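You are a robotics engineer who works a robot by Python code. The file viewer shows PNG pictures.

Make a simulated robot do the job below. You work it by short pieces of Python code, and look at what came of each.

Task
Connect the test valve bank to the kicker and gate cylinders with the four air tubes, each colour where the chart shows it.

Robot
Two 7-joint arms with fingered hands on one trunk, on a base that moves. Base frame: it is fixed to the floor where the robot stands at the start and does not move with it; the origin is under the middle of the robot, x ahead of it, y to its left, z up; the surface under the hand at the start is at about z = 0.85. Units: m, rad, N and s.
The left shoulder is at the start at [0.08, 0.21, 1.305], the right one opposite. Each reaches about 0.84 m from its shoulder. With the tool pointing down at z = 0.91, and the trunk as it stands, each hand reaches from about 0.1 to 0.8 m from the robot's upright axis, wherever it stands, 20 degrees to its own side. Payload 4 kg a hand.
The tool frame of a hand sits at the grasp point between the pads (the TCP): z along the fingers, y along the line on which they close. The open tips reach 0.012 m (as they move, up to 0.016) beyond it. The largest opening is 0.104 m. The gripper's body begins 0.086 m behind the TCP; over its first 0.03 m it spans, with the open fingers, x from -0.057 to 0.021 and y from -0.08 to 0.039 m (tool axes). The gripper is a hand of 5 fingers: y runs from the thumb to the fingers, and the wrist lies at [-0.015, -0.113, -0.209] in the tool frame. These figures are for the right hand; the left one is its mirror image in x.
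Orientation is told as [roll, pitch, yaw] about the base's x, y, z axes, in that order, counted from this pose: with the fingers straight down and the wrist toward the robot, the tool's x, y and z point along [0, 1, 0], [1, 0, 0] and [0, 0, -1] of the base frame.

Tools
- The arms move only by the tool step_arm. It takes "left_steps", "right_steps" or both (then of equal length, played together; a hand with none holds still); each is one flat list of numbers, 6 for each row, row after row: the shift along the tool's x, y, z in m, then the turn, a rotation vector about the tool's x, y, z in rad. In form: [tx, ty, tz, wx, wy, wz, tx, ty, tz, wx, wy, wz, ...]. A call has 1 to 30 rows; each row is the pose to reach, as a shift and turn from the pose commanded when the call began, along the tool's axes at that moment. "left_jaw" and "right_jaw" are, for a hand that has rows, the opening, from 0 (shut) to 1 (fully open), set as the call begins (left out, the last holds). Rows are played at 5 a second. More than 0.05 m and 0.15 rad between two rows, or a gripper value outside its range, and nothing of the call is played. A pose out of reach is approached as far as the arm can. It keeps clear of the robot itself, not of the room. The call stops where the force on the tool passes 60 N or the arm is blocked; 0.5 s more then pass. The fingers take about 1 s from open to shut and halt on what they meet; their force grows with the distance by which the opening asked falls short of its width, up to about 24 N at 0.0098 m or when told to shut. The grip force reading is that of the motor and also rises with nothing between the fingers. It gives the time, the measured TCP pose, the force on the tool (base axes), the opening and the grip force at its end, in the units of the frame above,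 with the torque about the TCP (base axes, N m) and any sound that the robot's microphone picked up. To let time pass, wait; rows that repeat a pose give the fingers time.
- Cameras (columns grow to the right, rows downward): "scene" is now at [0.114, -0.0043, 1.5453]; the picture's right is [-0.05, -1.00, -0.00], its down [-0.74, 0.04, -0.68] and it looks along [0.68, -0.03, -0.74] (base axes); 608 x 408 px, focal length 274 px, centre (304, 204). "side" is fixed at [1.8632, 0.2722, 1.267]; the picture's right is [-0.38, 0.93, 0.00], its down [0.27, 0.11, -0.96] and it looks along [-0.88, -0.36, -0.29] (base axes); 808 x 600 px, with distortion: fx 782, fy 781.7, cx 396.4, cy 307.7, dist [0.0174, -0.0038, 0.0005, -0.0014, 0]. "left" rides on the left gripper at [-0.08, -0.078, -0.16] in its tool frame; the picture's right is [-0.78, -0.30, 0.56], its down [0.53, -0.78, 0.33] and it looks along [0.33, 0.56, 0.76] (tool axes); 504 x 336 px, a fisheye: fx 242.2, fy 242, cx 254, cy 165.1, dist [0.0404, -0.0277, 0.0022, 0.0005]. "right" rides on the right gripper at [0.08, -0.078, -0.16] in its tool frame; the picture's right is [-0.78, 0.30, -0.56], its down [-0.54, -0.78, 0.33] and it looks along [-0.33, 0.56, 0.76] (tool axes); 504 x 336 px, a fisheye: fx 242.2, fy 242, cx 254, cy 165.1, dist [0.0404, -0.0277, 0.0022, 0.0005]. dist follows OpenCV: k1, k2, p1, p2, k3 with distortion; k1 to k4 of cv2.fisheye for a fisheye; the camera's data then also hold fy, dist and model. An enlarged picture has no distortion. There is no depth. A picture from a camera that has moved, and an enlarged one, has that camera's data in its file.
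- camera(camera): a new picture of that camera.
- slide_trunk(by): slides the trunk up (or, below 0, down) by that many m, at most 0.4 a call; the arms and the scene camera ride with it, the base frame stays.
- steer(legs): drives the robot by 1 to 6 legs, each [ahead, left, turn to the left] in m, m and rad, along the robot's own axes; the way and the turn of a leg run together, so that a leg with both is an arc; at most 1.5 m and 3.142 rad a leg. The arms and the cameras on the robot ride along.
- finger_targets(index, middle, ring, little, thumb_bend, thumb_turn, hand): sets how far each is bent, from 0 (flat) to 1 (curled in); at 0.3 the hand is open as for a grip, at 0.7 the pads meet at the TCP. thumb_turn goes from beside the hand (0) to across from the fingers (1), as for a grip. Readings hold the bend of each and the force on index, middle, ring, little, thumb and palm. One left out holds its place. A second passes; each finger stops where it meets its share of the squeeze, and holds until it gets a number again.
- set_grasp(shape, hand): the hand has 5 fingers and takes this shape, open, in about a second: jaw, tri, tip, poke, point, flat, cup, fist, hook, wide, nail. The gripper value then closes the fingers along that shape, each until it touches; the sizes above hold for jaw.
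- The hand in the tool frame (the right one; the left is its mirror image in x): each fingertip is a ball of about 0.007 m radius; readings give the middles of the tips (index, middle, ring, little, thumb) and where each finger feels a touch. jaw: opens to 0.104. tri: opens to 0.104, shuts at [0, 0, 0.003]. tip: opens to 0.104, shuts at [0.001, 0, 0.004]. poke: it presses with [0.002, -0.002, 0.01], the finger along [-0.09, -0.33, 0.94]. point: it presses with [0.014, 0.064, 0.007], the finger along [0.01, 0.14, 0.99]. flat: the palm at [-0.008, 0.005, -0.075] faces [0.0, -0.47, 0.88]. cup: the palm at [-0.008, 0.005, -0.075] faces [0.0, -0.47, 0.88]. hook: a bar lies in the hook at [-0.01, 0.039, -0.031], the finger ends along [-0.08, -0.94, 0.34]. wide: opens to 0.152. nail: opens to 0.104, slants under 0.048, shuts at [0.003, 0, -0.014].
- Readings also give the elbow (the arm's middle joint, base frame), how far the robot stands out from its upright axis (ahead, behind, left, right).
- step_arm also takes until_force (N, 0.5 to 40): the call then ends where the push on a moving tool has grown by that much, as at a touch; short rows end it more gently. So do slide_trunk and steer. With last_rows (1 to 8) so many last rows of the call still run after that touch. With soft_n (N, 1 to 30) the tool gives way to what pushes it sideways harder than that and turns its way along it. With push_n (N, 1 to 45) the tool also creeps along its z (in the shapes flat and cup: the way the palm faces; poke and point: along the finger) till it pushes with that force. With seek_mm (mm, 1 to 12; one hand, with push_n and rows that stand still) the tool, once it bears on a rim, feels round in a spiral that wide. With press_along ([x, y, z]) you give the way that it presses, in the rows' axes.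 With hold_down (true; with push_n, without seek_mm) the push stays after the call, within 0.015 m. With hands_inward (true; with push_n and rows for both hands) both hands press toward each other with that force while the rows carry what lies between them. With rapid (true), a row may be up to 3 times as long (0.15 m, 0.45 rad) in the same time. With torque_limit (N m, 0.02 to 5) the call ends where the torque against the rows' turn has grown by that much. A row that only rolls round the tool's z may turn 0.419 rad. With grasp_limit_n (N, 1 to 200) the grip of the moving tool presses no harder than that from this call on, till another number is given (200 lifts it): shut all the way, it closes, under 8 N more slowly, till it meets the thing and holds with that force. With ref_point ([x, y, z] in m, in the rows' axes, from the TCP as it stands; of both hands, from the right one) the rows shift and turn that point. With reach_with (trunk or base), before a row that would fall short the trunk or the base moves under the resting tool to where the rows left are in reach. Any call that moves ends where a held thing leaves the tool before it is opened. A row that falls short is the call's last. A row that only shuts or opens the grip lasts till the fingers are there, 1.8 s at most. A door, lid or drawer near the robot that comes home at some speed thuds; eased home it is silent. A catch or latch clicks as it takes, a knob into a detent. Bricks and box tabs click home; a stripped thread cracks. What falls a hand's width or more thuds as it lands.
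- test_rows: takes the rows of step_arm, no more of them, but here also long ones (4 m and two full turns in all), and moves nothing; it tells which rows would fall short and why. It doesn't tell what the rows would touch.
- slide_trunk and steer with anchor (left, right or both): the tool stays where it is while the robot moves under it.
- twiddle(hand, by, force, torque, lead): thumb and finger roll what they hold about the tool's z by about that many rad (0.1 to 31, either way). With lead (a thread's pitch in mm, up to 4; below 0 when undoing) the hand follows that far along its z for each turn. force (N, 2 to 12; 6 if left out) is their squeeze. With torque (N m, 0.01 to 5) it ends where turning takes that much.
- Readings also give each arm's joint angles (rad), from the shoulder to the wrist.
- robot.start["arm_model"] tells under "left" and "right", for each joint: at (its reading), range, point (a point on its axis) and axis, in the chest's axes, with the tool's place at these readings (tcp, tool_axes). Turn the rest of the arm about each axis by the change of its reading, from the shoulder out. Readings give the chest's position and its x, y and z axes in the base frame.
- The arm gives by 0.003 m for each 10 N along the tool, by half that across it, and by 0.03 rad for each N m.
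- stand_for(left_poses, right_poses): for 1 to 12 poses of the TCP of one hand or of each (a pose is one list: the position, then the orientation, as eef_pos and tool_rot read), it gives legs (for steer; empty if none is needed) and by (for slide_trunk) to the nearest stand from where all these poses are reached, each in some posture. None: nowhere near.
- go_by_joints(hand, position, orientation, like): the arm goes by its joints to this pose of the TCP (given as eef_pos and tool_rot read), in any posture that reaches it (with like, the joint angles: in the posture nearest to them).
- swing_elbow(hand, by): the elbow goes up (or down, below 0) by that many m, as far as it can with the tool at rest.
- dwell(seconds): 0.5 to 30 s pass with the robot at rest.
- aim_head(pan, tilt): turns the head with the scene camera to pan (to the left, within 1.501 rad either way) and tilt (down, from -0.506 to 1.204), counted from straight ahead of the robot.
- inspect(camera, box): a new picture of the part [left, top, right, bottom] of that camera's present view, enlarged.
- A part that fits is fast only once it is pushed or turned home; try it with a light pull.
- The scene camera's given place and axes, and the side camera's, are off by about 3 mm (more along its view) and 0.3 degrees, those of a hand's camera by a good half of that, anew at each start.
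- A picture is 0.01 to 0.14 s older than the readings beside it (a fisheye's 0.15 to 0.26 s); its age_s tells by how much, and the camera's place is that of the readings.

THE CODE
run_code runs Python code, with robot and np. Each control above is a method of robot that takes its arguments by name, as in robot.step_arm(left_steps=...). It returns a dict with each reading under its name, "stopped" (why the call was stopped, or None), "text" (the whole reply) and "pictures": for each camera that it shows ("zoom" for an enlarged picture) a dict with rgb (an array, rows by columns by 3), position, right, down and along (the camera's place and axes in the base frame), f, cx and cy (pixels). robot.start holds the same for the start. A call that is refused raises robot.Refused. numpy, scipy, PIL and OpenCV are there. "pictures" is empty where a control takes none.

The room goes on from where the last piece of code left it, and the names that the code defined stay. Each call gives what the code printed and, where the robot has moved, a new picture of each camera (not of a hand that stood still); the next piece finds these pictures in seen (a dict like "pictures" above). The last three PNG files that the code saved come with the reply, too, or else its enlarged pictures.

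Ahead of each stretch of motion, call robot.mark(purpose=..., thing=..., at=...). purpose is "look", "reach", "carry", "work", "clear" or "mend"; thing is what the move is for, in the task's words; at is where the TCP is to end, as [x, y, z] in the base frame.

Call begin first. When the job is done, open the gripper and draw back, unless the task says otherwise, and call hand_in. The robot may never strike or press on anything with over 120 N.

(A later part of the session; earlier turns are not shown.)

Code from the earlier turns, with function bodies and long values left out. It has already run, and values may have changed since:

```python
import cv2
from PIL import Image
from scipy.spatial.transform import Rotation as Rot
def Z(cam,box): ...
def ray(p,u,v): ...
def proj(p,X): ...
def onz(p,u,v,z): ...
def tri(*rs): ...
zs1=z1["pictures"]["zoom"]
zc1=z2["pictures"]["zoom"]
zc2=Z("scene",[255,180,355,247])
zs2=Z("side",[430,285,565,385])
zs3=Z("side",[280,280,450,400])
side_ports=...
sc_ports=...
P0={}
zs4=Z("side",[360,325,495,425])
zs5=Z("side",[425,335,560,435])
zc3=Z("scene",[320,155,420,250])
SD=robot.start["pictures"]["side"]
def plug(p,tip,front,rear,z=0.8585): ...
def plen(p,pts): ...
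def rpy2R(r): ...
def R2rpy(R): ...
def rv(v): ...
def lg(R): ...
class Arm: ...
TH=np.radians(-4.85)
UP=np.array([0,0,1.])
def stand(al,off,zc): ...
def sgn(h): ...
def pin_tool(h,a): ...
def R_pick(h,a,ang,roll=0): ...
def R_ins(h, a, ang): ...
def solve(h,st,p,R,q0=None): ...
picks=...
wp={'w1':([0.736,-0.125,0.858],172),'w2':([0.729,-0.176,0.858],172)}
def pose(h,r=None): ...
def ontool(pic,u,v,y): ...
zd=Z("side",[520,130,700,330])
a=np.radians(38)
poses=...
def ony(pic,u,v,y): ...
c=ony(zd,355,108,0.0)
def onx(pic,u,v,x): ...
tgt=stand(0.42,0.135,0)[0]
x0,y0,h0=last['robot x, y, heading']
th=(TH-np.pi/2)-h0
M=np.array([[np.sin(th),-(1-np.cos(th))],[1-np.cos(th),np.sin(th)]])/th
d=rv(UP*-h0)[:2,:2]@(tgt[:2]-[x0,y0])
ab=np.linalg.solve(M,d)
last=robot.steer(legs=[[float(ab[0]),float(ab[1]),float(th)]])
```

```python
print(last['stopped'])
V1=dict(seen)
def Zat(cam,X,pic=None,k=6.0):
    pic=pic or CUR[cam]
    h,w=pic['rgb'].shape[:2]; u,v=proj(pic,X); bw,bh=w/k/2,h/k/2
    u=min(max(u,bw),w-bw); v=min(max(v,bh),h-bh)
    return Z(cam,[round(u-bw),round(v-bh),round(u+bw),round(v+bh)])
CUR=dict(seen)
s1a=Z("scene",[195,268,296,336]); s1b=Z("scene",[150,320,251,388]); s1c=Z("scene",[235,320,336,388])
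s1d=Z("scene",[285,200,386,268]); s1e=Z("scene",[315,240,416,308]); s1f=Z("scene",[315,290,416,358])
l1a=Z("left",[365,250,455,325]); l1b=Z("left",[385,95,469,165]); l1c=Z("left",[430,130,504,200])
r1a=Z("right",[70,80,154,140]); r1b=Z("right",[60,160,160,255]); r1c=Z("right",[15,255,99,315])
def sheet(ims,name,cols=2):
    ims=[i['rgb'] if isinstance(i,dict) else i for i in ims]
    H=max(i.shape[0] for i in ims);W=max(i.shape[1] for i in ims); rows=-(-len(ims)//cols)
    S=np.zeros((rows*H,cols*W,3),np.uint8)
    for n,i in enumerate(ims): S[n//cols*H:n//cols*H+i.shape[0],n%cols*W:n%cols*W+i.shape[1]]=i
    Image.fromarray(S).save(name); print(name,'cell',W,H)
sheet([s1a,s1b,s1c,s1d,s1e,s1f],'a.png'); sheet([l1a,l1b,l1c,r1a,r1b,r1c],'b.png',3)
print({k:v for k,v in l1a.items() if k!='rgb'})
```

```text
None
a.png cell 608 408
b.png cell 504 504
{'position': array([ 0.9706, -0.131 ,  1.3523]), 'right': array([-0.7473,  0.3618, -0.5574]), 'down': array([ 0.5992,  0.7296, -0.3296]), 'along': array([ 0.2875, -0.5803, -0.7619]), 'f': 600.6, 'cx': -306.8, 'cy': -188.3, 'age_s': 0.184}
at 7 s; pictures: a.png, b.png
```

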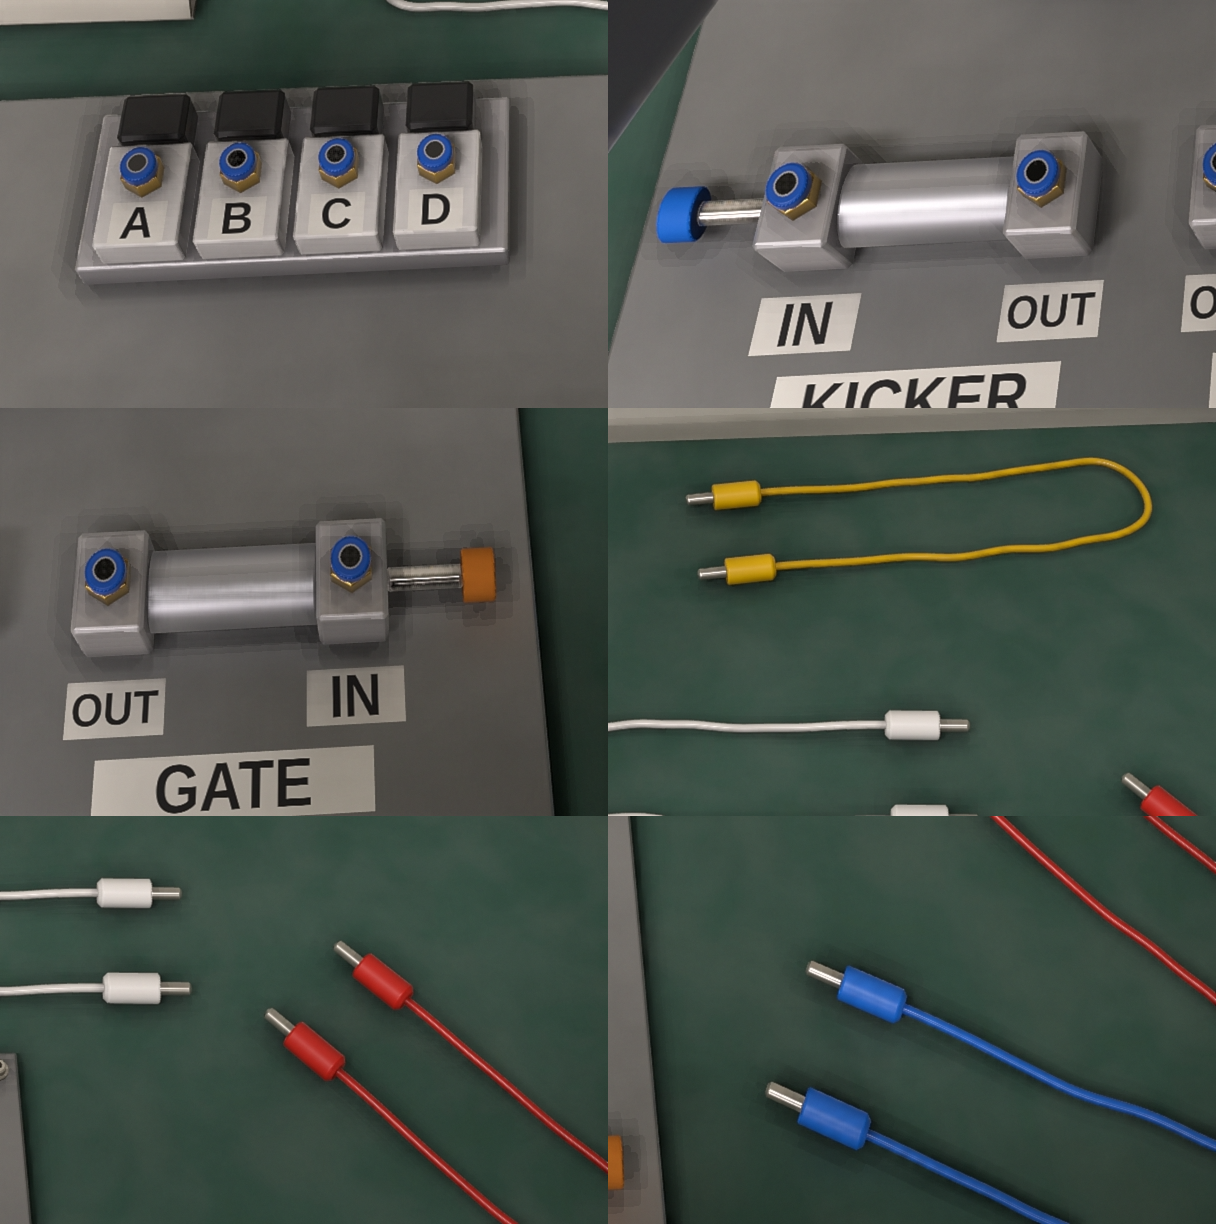

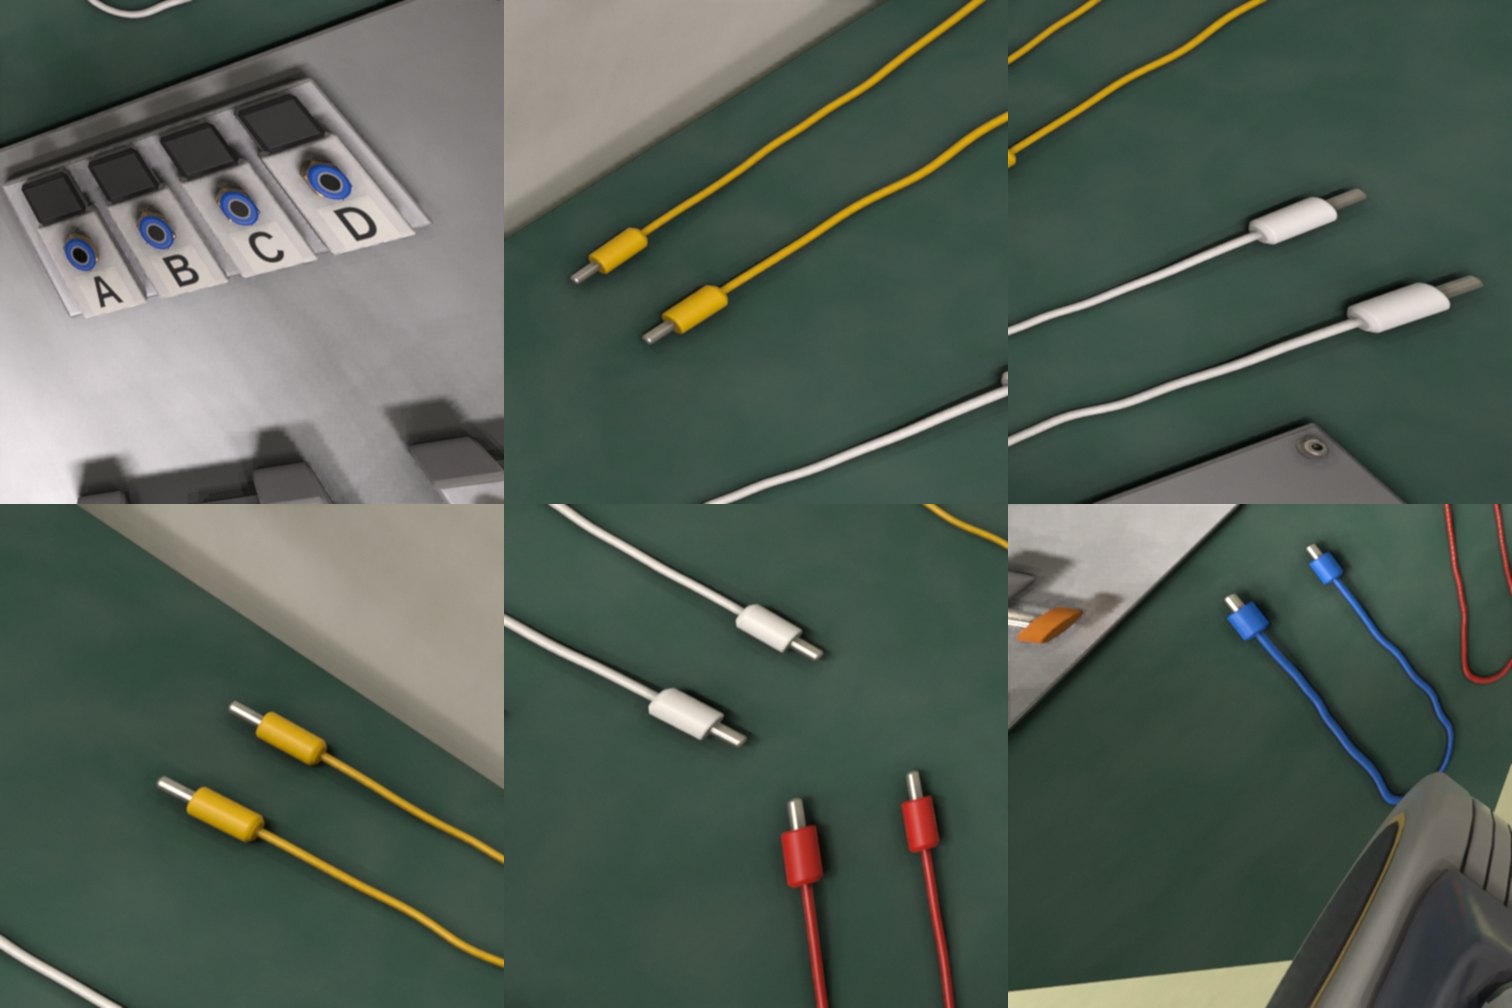

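```python
from scipy.optimize import least_squares
OBS=[]
def add(view,cam,pic,d):
    for k,uv in d.items(): OBS.append((view,cam,pic,k,np.array(uv,float)))
add('side','side',zs1,side_ports)
add('side','side',zs4,{'A':(161,303),'B':(250,237.5),'C':(333,177.5),'D':(410,120.5),'GO':(770.5,360),'KO':(597,531.5),'w1':(411,33)})
add('side','side',zs5,{'KI':(208,472.5),'KO':(380.5,301.5),'GO':(492.5,190.5),'GI':(623,62),'b1':(719,63.5)})
add('side','side',zs2,{'r2':(169,155),'r1':(227,209),'b2':(542,312),'b1':(689,365)})
add('side','side',zs3,{'y2':(75,231),'y1':(210.5,249),'w2':(573,228),'w1':(706,253)})
add('sc0','scene',zc1,sc_ports)
add('sc0','scene',zc2,{'b1':(123.5,157.5),'b2':(203,191.5),'r1':(398,258),'r2':(464,321),'w1':(461,150.5),'w2':(554,157.5)})
add('sc0','scene',zc3,{'y1':(315.5,154.5),'y2':(377,153)})
add('sc1','scene',s1a,{'A':(139,163),'B':(237,158),'C':(336,153.5),'D':(434.5,149)})
add('sc1','scene',s1b,{'KI':(785.5-608,182.5),'KO':(1038-608,170)})
add('sc1','scene',s1c,{'GO':(104.5,568.5-408),'GI':(350.5,556.5-408)})
add('sc1','scene',s1d,{'y2':(737-608,495-408),'y1':(750.5-608,569-408),'w2':(912.5-608,724.5-408)})
add('sc1','scene',s1e,{'w2':(124.5,893-816),'w1':(131.5,988-816),'r2':(383,981-816),'r1':(314.5,1050.5-816)})
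add('sc1','scene',s1f,{'b2':(872.5-608,994-816),'b1':(835-608,1118-816)})
add('l1','left',l1a,{'A':(80,255),'B':(156,232.5),'C':(239.5,208),'D':(330,182)})
add('l1','left',l1b,{'y2':(618-504,250),'y1':(695-504,309.5)})
add('l1','left',l1c,{'w2':(1293-1008,220),'w1':(1398.5-1008,307.5)})
add('r1','right',r1a,{'y2':(291.5,738.5-504),'y1':(225,814-504)})
add('r1','right',r1b,{'w2':(769-504,628-504),'w1':(686.5-504,713-504),'r1':(802-504,856-504),'r2':(920.5-504,824-504)})
add('r1','right',r1c,{'b2':(1325.5-1008,568.5-504),'b1':(1247.5-1008,620.5-504)})
PT={k:v.copy() for k,v in P0.items()}; PT.update({k:np.array(v[0]) for k,v in {**picks,**wp}.items()})
CAMS=['scene','side','left','right']; CAL={c:np.zeros(6) for c in CAMS}; VE={}
def corr(pic,e):
    Rc=np.c_[pic['right'],pic['down'],pic['along']]
    U,_,Vt=np.linalg.svd(Rc); Rc=U@Vt
    q=dict(pic); q['position']=np.array(pic['position'])+Rc@e[:3]; R2=Rc@rv(e[3:])
    q['right'],q['down'],q['along']=R2.T; return q
def BA(show=True):
    global CAL,VE
    views=sorted({o[0] for o in OBS}); keys=sorted({o[3] for o in OBS})
    def unpack(x):
        return ({c:x[6*i:6*i+6] for i,c in enumerate(CAMS)},{v:x[24+6*i:30+6*i] for i,v in enumerate(views)},{k:x[24+6*len(views)+3*i:27+6*len(views)+3*i] for i,k in enumerate(keys)})
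    def res(x):
        C,V,X=unpack(x); r=[]; cache={}
        for v,c,pic,k,uv in OBS:
            if id(pic) not in cache: cache[id(pic)]=corr(pic,C[c]+V[v])
            r+=list((proj(cache[id(pic)],X[k])-uv)/0.8)
        for c in CAMS:
            s=1 if c in('scene','side') else 0.6
            r+=list(C[c]/(s*np.array([.003,.003,.005,.005,.005,.005])))
        for v in views: r+=list(V[v]/(np.array([.0007]*3+[.0015]*3)*(0.01 if v=='side' else 1)))
        pz=[X[k][2] for k in P0 if k in X]; r+=list((pz-np.mean(pz))/0.0004)
        sz=[X[k][2] for k in keys if k[0] in 'ywbr' and len(k)==2]; r+=list((sz-np.mean(sz))/0.0003)
        return np.array(r)
    x0=np.r_[np.concatenate([CAL[c] for c in CAMS]),np.concatenate([VE.get(v,np.zeros(6)) for v in views]),np.concatenate([PT[k] for k in keys])]
    s=least_squares(res,x0,x_scale=0.003,loss='soft_l1')
    CAL,VE,X=unpack(s.x); PT.update(X)
    if show:
        print('rms px',0.8*np.sqrt(np.mean(s.fun[:2*len(OBS)]**2)))
        for c in CAMS: print(c,CAL[c])
        for v in views: print(v,VE[v])
        for k in keys: print(k,PT[k])
BA()
```

```text
rms px 23.09535921658187
scene [ 0.0004 -0.0019 -0.0007  0.0031  0.0012 -0.0012]
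side [ 0.0005  0.002   0.0029 -0.0005  0.0031  0.0011]
left [-0.0001  0.0008 -0.0002 -0.0006 -0.0017  0.0004]
right [-0.001  -0.0015 -0.002   0.0014 -0.0012  0.0012]
l1 [-0.      0.0001 -0.     -0.0001 -0.0004  0.0001]
r1 [-0.0001 -0.0002 -0.0001  0.0003 -0.0003  0.0003]
sc0 [-0.0001  0.0001 -0.0001  0.0002  0.      0.0007]
sc1 [ 0.0001 -0.0002  0.0001  0.0001  0.0001 -0.0009]
side [ 0.  0.  0. -0.  0.  0.]
A [ 1.0527 -0.0684  0.9082]
B [ 1.013  -0.0651  0.9084]
C [ 0.9731 -0.0617  0.9083]
D [ 0.9334 -0.0583  0.9084]
GI [0.8829 0.0662 0.9083]
GO [0.9706 0.0587 0.9082]
KI [1.1239 0.046  0.9082]
KO [1.0358 0.0531 0.908 ]
b1 [0.7441 0.0615 0.8602]
b2 [0.7171 0.0174 0.8599]
r1 [ 0.6652 -0.0848  0.86  ]
r2 [ 0.623  -0.1151  0.8599]
w1 [ 0.7406 -0.1272  0.8599]
w2 [ 0.7332 -0.1785  0.8601]
y1 [ 0.7991 -0.2841  0.86  ]
y2 [ 0.7991 -0.3361  0.8599]
at 7 s; pictures: none, as the robot has not moved
```

```python
for v,c,pic,k,uv in OBS:
    e=proj(corr(pic,CAL[c]+VE[v]),PT[k])-uv
    if np.abs(e).max()>1.5: print(v,k,uv,e)
```

```text
side D [255.5  87. ] [-0.2727 -1.9691]
side GO [770.5 360. ] [ 109.9867 -108.5811]
side KO [597.  531.5] [ 171.8094 -169.3924]
side b1 [719.   63.5] [0.0767 2.158 ]
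sc1 y2 [129.  87.] [-1.6199  0.2134]
sc1 y1 [142.5 161. ] [-1.6473  0.2743]
at 7 s; pictures: none, as the robot has not moved
```

```python
for i,o in enumerate(OBS):
    if o[2] is zs4 and o[3]=='KO': OBS[i]=(o[0],o[1],o[2],'KI',o[4])
for i,o in enumerate(OBS):
    if o[2] is zs4 and o[3]=='GO': OBS[i]=(o[0],o[1],o[2],'KO',o[4])
BA()
def C_(cam,pic,view=None): return corr(pic,CAL[cam]+(VE[view] if view else 0))
q=C_('side',zs2,'side')
# red near plug seen square-on
def onplane(pic,u,v,P,n):
    o,d=ray(pic,u,v); return o+d*((P-o)@n)/(d@n)
an=np.radians(-55); dd=np.array([np.cos(an),np.sin(an),0]); nn=np.cross(dd,UP)
for n,uv in dict(tip=(132,215),front=(184,212),rear=(274,206),top=(228,183.5),bot=(228,234.5),pt=(158,204.5),pb=(158,225),tt=(320,196),tb=(320,209.5)).items():
    X=onplane(q,*uv,PT['r1'],nn)-PT['r1']; print(n,round(X@dd,4),round(X[2],4))
q=C_('scene',s1e,'sc1')
for uv in [(103.5,172),(160,172),(190,172),(131,156.5),(131,188),(175,166),(175,178.5)]: print(onz(q,*uv,0.86))
q=C_('scene',s1a,'sc1')
for uv in [(327.5,153.5),(344.5,153.5),(318,153.5),(355,153.5)]: print(onz(q,*uv,0.908))
q=C_('scene',s1d,'sc1')
print('y1',onz(q,699-608,574-408,0.86),onz(q,776-608,566-408,0.86),'y2',onz(q,687-608,499-408,0.86),onz(q,761-608,492-408,0.86))
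print('wall/table back',onz(q,10,34,0.852),onz(q,600,14,0.852))
```

```text
rms px 0.5170563626592463
scene [ 0.0005 -0.0019 -0.0008  0.0032  0.001  -0.0012]
side [ 0.0005  0.0023  0.0031 -0.0002  0.0032  0.0011]
left [-0.0002  0.0008 -0.0002 -0.0005 -0.0016  0.0004]
right [-0.001  -0.0015 -0.002   0.0014 -0.0012  0.0012]
l1 [-0.      0.0001 -0.     -0.0001 -0.0004  0.0001]
r1 [-0.0001 -0.0002 -0.0001  0.0003 -0.0003  0.0003]
sc0 [-0.0001  0.0001 -0.0001  0.0001  0.      0.0007]
sc1 [ 0.0001 -0.0002  0.0001  0.0001  0.0001 -0.0009]
side [ 0.  0.  0. -0.  0.  0.]
A [ 1.0527 -0.0684  0.9082]
B [ 1.013  -0.0651  0.9084]
C [ 0.9731 -0.0617  0.9084]
D [ 0.9334 -0.0583  0.9085]
GI [0.8829 0.0662 0.9083]
GO [0.9705 0.0588 0.9084]
KI [1.1238 0.0459 0.9083]
KO [1.0357 0.0532 0.9082]
b1 [0.744  0.0615 0.8603]
b2 [0.7171 0.0174 0.8599]
r1 [ 0.6652 -0.0848  0.8601]
r2 [ 0.623  -0.1151  0.86  ]
w1 [ 0.7406 -0.1272  0.86  ]
w2 [ 0.7331 -0.1785  0.8602]
y1 [ 0.799  -0.2841  0.8601]
y2 [ 0.799  -0.3361  0.8601]
tip 0.0274 0.0002
front 0.0123 -0.0001
rear -0.014 -0.0002
top -0.0003 0.0074
bot -0.0007 -0.0076
pt 0.0199 0.0027
pb 0.0198 -0.0033
tt -0.0275 0.0018
tb -0.0276 -0.0022
[ 0.754  -0.1288  0.86  ]
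[ 0.7278 -0.1254  0.86  ]
[ 0.7139 -0.1235  0.86  ]
[ 0.7395 -0.1352  0.86  ]
[ 0.743 -0.119  0.86 ]
[ 0.7201 -0.1275  0.86  ]
[ 0.7216 -0.1211  0.86  ]
[ 0.9768 -0.0624  0.908 ]
[ 0.9699 -0.0615  0.908 ]
[ 0.9806 -0.0629  0.908 ]
[ 0.9657 -0.0609  0.908 ]
y1 [ 0.8256 -0.2846  0.86  ] [ 0.7845 -0.2845  0.86  ] y2 [ 0.8258 -0.3369  0.86  ] [ 0.7848 -0.3366  0.86  ]
wall/table back [ 0.8593 -0.3914  0.852 ] [ 0.5187 -0.3625  0.852 ]
at 7 s; pictures: none, as the robot has not moved
```

```python
from scipy.interpolate import PchipInterpolator
from scipy.spatial.transform import RotationSpline, Slerp
def rows_from(h,poses,start=None):
    p0,Rs=start or pose(h); out=[]
    for p,R in poses: out+=list(Rs.T@(np.array(p)-p0))+list(lg(Rs.T@R))
    return [float(x) for x in out]
def path(h,wps,v=0.035,w=0.12,start=None,ease=True,nmin=2):
    p0,Rs=start or pose(h)
    Ps=[p0]+[np.array(p,float) for p,_ in wps]; Rr=[Rs]+[R for _,R in wps]
    seg=[max(np.linalg.norm(Ps[i+1]-Ps[i])/v,np.linalg.norm(lg(Rr[i].T@Rr[i+1]))/w,0.3) for i in range(len(wps))]
    s=np.r_[0,np.cumsum(seg)]
    fp=PchipInterpolator(s,np.array(Ps)); fr=Slerp(s,Rot.from_matrix(np.array(Rr)))
    n=max(int(np.ceil(s[-1]))+(2 if ease else 0),nmin)
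    while True:
        wt=np.ones(n)
        if ease and n>=4: wt[0]=0.5; wt[-1]=0.35; wt[-2]=0.75
        t=np.cumsum(wt)/wt.sum()*s[-1]; t[-1]=s[-1]
        out=[(fp(x),fr(min(x,s[-1])).as_matrix()) for x in t]
        al=[(p0,Rs)]+out
        if all(np.linalg.norm(b[0]-a_[0])<0.048 and np.linalg.norm(lg(a_[1].T@b[1]))<0.145 for a_,b in zip(al,al[1:])): return out
        n+=1
def brief(r,h):
    print('t',r['t'],'stopped',r['stopped'])
    for k in('eef_pos','tool_rot','wrist_force','wrist_torque','gripper_width','grasp_force','finger forces','fingertips','joint angles','elbow'):
        v=r[h+'_'+k]; print(' ',k,[v[0],v[4]] if k=='fingertips' else v)
    for l in r['text'].split('\n'):
        key=l.split(':')[0]
        if key not in r or key.startswith(('sound','cut')) or 'touch' in key:
            print('  >',l)
def run(h,poses,jaw=None,start=None,test=True,**kw):
    global last,CUR
    rows=rows_from(h,poses,start)
    if test:
        t=robot.test_rows(**{h+'_steps':rows})['text']; print('test:',t[:400])
        if test=='only': return
    args={h+'_steps':rows}
    if jaw is not None: args[h+'_jaw']=float(jaw)
    last=robot.step_arm(**args,**kw); brief(last,h)
    CUR.update({k:v for k,v in last['pictures'].items() if k!='zoom'})
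    return last
def L(x): return [round(float(v),4) for v in x]
A_=np.radians(38); G=np.array([0.001,0,0.004])
Rp=R_pick('right',A_,np.radians(0)); pp=PT['y1']-Rp@G
ps=path('right',[(pp+[-0.02,0.015,0.11],Rp),(pp+0.035*UP,Rp)]); print(len(ps))
run('right',ps,test='only')
```

```text
13
test: every row is in reach
right fingertips at the last pose, as now bent (base frame): [[0.798, -0.342, 0.897], [0.761, -0.28, 0.93], [0.744, -0.277, 0.927], [0.731, -0.276, 0.925], [0.799, -0.224, 0.897]]
at 7 s; pictures: scene, side
```

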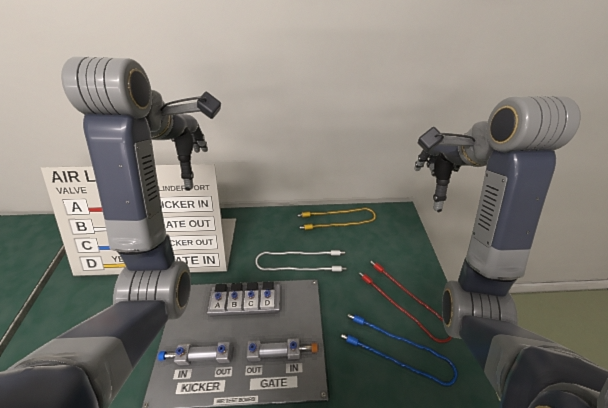

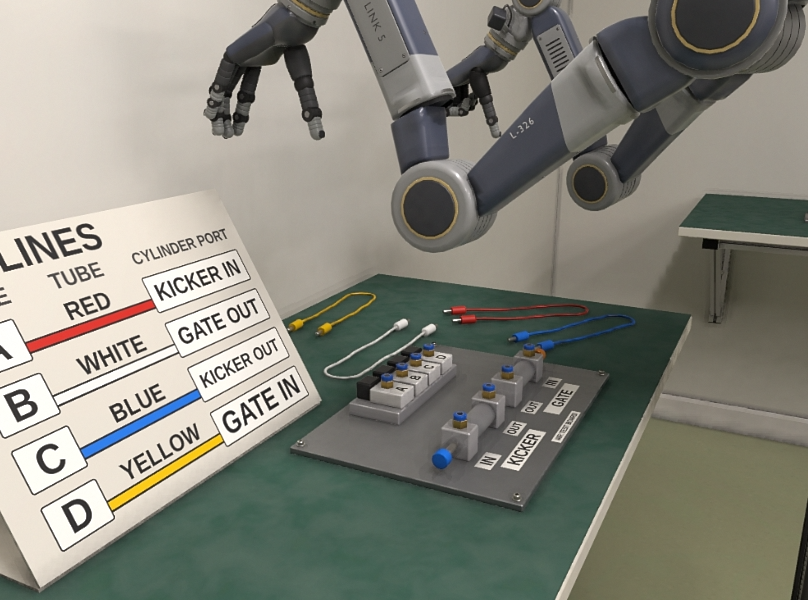

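```python
robot.mark(purpose="reach",thing="yellow air tube",at=L(pp))
run('right',ps,jaw=0.28,test=False)
h1=Zat('right',PT['y1']+0.015*UP,k=4); s2=Zat('scene',PT['y1']+0.03*UP); d2=Zat('side',PT['y1']+0.04*UP)
```

```text
t 10.2 stopped None
  eef_pos [0.7975, -0.2846, 0.898]
  tool_rot [0.661, 0.004, -1.571]
  wrist_force [0.2, 0.3, 0.4]
  wrist_torque [-0.05, 0.0, -0.01]
  gripper_width 0.0288
  grasp_force 0.1
  finger forces [0.1, 0.0, 0.0, 0.0, 0.0, 0.1]
  fingertips [[-0.0006, 0.0217, 0.004], [-0.0001, -0.0211, 0.0033]]
  joint angles [-0.012, 0.649, -0.035, 0.862, 0.737, -0.908, -0.091]
  elbow [0.6698, 0.132, 1.0509]
at 10 s; pictures: scene, right, side, 039_zoom.png, 040_zoom.png, 041_zoom.png
```

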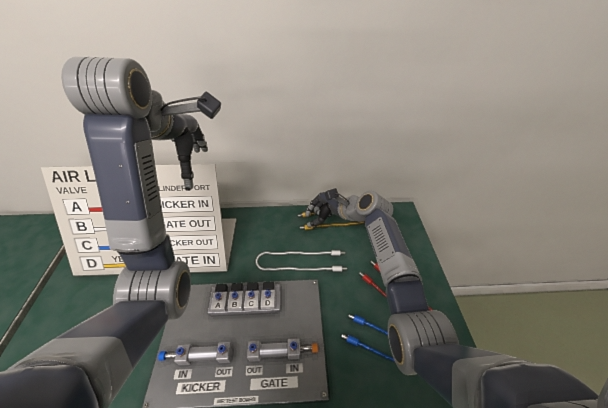

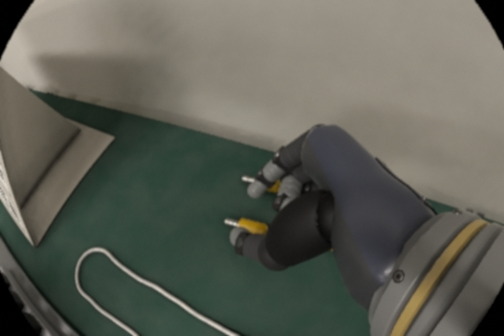

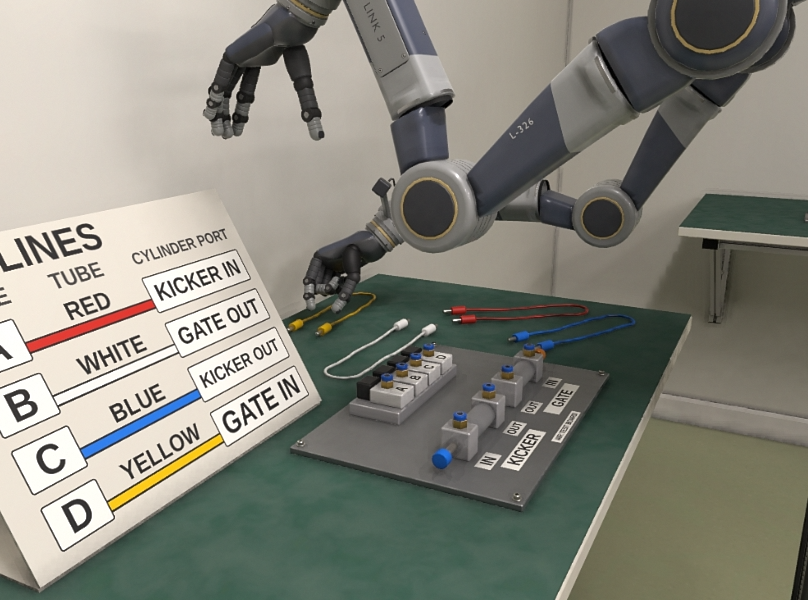

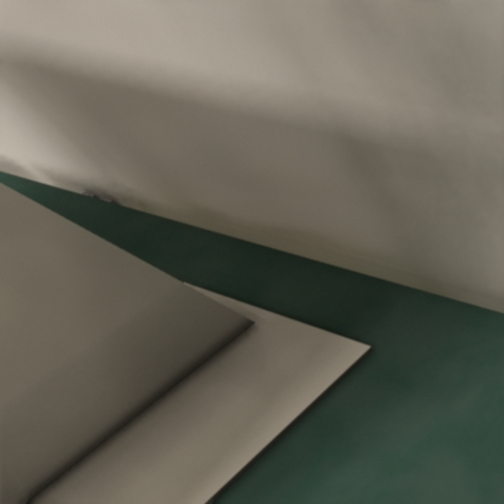

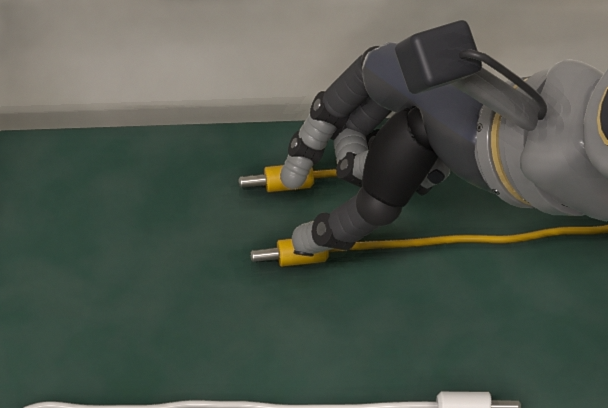

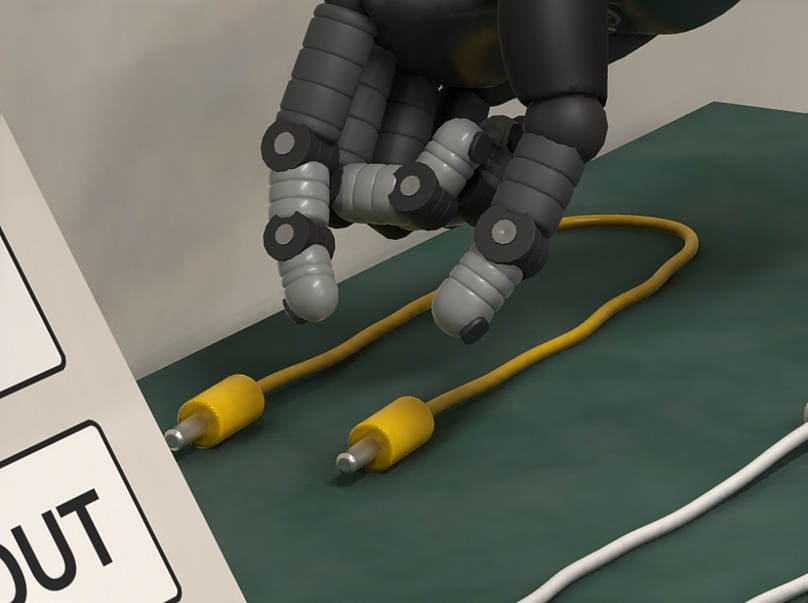

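```python
def Zat(cam,X,k=6.0):
    pic=robot.camera(camera=cam)['pictures'][cam]; CUR[cam]=pic
    h,w=pic['rgb'].shape[:2]; u,v=proj(C_(cam,pic),X); bw,bh=w/k/2,h/k/2
    if cam in('left','right'): bh=bw
    u=min(max(u,bw),w-bw); v=min(max(v,bh),h-bh)
    z=Z(cam,[round(u-bw),round(v-bh),round(u+bw),round(v+bh)]); z['cam']=cam; return z
def cc(z): return C_(z['cam'],z,'side' if z['cam']=='side' else None)
def circ(img,q,X,r,col):
    uv=proj(q,X); rr=r*q['f']/((np.array(X)-q['position'])@q['along'])
    cv2.circle(img,tuple(int(round(x*8)) for x in uv),int(rr*8),col,1,cv2.LINE_AA,3)
def ring(img,q,c,ax,r,col):
    u=np.cross(ax,[0.3,0.5,0.8]);u/=np.linalg.norm(u);v=np.cross(ax,u)
    pts=np.array([proj(q,c+r*(np.cos(t)*u+np.sin(t)*v)) for t in np.linspace(0,2*np.pi,33)])
    cv2.polylines(img,[np.round(pts*8).astype(np.int32)],True,col,1,cv2.LINE_AA,3)
def drawplug(img,q,c,d,col=(255,0,255)):
    ring(img,q,c-0.013*d,d,0.0075,col);ring(img,q,c+0.013*d,d,0.0075,col);ring(img,q,c+0.028*d,d,0.003,col)
def tips(h,r=None):
    r=r or last; p,R=pose(h,r); return [p+R@np.array(r[h+'_fingertips'][i]) for i in(0,4)]
def over(z,h=None,plugs=(),ports=()):
    img=z['rgb'].copy(); q=cc(z)
    if h:
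        for X in tips(h): circ(img,q,X,0.007,(0,255,0))
    for c,d in plugs: drawplug(img,q,np.array(c),np.array(d))
    for k in ports: ring(img,q,PT[k],UP,0.0035,(255,0,0))
    return img
def hd(deg): return np.array([np.cos(np.radians(deg)),np.sin(np.radians(deg)),0])
s2['cam']='scene'; d2['cam']='side'
h1=Zat('right',PT['y1']+0.015*UP,k=5)
sheet([over(z,'right',[(PT['y1'],hd(0)),(PT['y2'],hd(0))]) for z in(h1,s2,d2)],'a.png',2)
print(tips('right'))
```

```text
a.png cell 808 603
[array([ 0.7995, -0.3063,  0.8944]), array([ 0.7995, -0.2635,  0.8954])]
at 10 s; pictures: a.png
```

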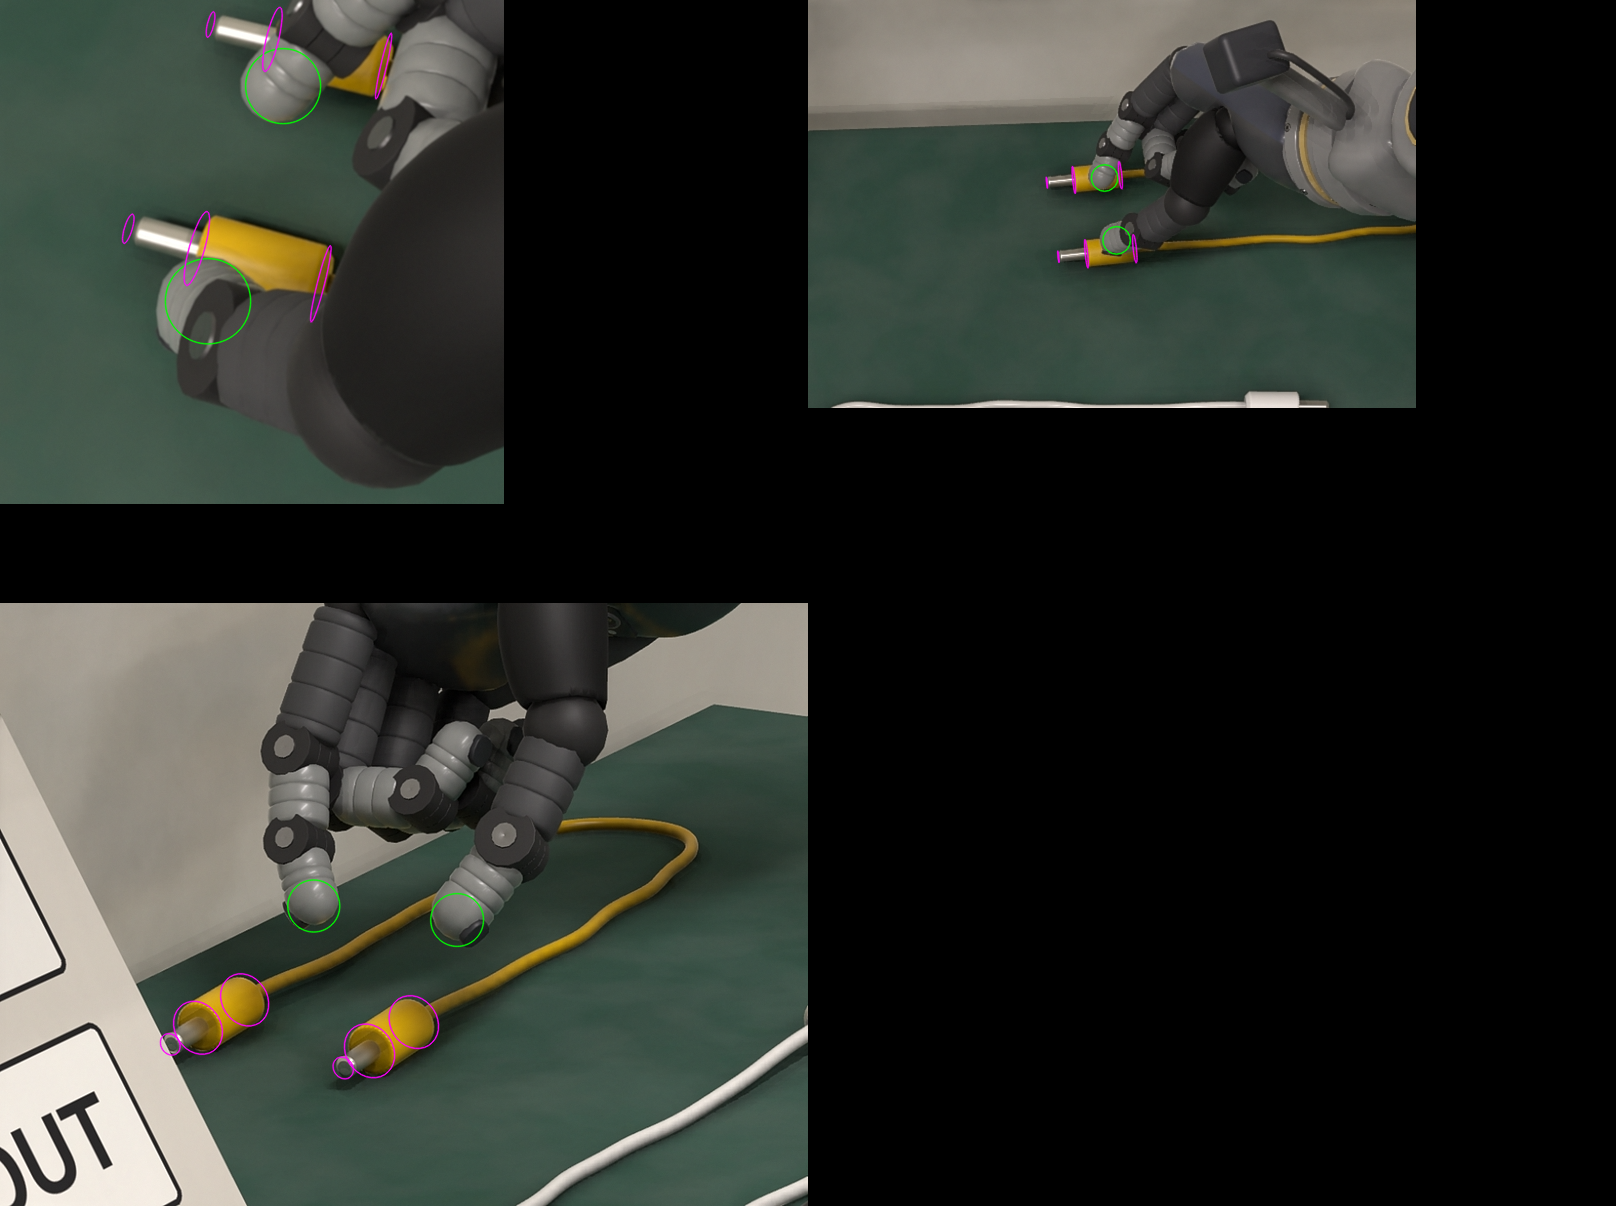

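```python
p0,Rn=pose('right')
goal=p0+np.array([-0.0015,0.0005,0]); 
ps=[(goal-dz*UP,Rn) for dz in(0.008,0.016,0.024,0.029,0.032,0.0335,0.035,0.036,0.037,0.038,0.039)]
run('right',ps,test=False,until_force=2.5)
print(tips('right'))
h1=Zat('right',PT['y1'],k=5); d2=Zat('side',PT['y1']+0.02*UP)
sheet([over(z,'right',[(PT['y1'],hd(0))]) for z in(h1,d2)],'a.png',2)
```

```text
t 13.4 stopped stopped in row 11 (right hand): the force on the tool changed by as much as was asked; the commanded pose now lies on the row's line, as far along as the tool got
  eef_pos [0.7958, -0.2846, 0.8627]
  tool_rot [0.661, 0.004, -1.571]
  wrist_force [-0.2, -0.2, -0.1]
  wrist_torque [0.02, -0.02, 0.0]
  gripper_width 0.0313
  grasp_force 0.1
  finger forces [0.1, 0.0, 0.0, 0.1, 0.3, 0.0]
  fingertips [[0.0, 0.0214, 0.0038], [-0.0001, -0.0211, 0.0033]]
  joint angles [-0.017, 0.658, -0.017, 0.73, 0.803, -0.826, -0.213]
  elbow [0.6716, 0.1291, 1.0571]
  > right_touch: [-, -, -, -, [-0.0061, -0.0238, 0.0116]]
[array([ 0.7981, -0.306 ,  0.8596]), array([ 0.7978, -0.2635,  0.8601])]
a.png cell 808 603
at 13 s; pictures: scene, right, side, a.png
```

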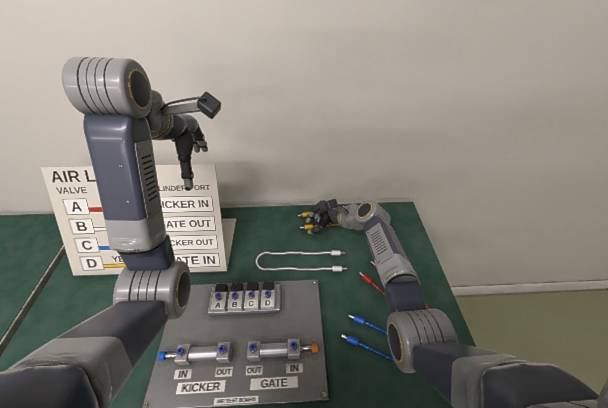

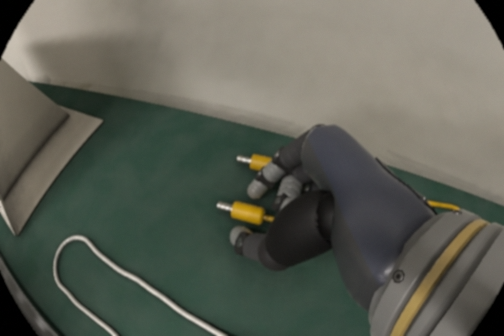

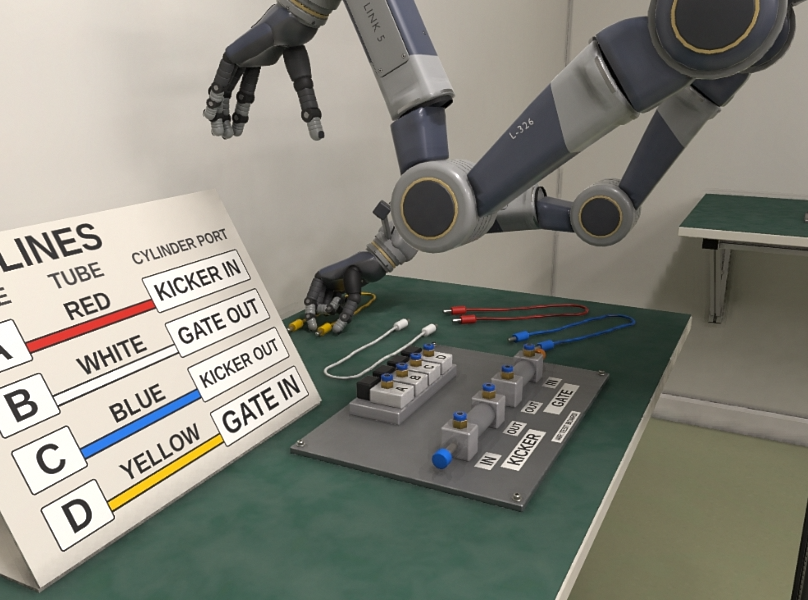

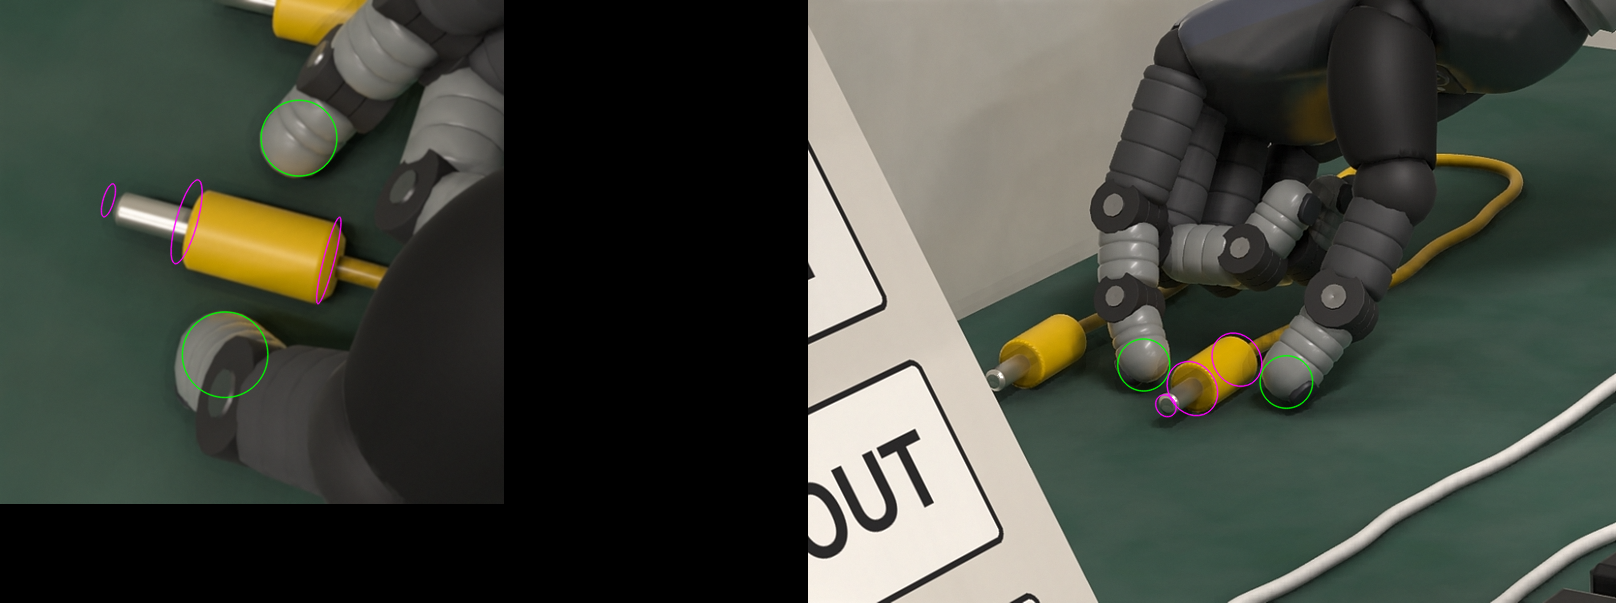

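```python
run('right',[pose('right')],jaw=0,test=False)
print(tips('right'))
h1=Zat('right',PT['y1'],k=5); d2=Zat('side',PT['y1']+0.02*UP)
sheet([over(z,'right',[]) for z in(h1,d2)],'a.png',2)
```

```text
t 15.1 stopped None
  eef_pos [0.7965, -0.2837, 0.8636]
  tool_rot [0.661, 0.004, -1.571]
  wrist_force [0.6, 0.0, 1.0]
  wrist_torque [0.0, -0.01, 0.0]
  gripper_width 0.0085
  grasp_force 10.5
  finger forces [11.1, 0.0, 0.0, 0.0, 11.9, 0.1]
  fingertips [[0.0017, 0.0118, 0.0039], [0.0005, -0.0108, 0.003]]
  joint angles [-0.017, 0.654, -0.017, 0.735, 0.803, -0.826, -0.209]
  elbow [0.6719, 0.1302, 1.0526]
  > right_touch: [[0.0017, 0.0083, 0.004], -, -, -, [-0.0008, -0.0061, 0.0042]]
[array([ 0.8002, -0.2955,  0.8615]), array([ 0.7987, -0.2729,  0.8616])]
a.png cell 808 603
at 15 s; pictures: scene, right, side, a.png
```

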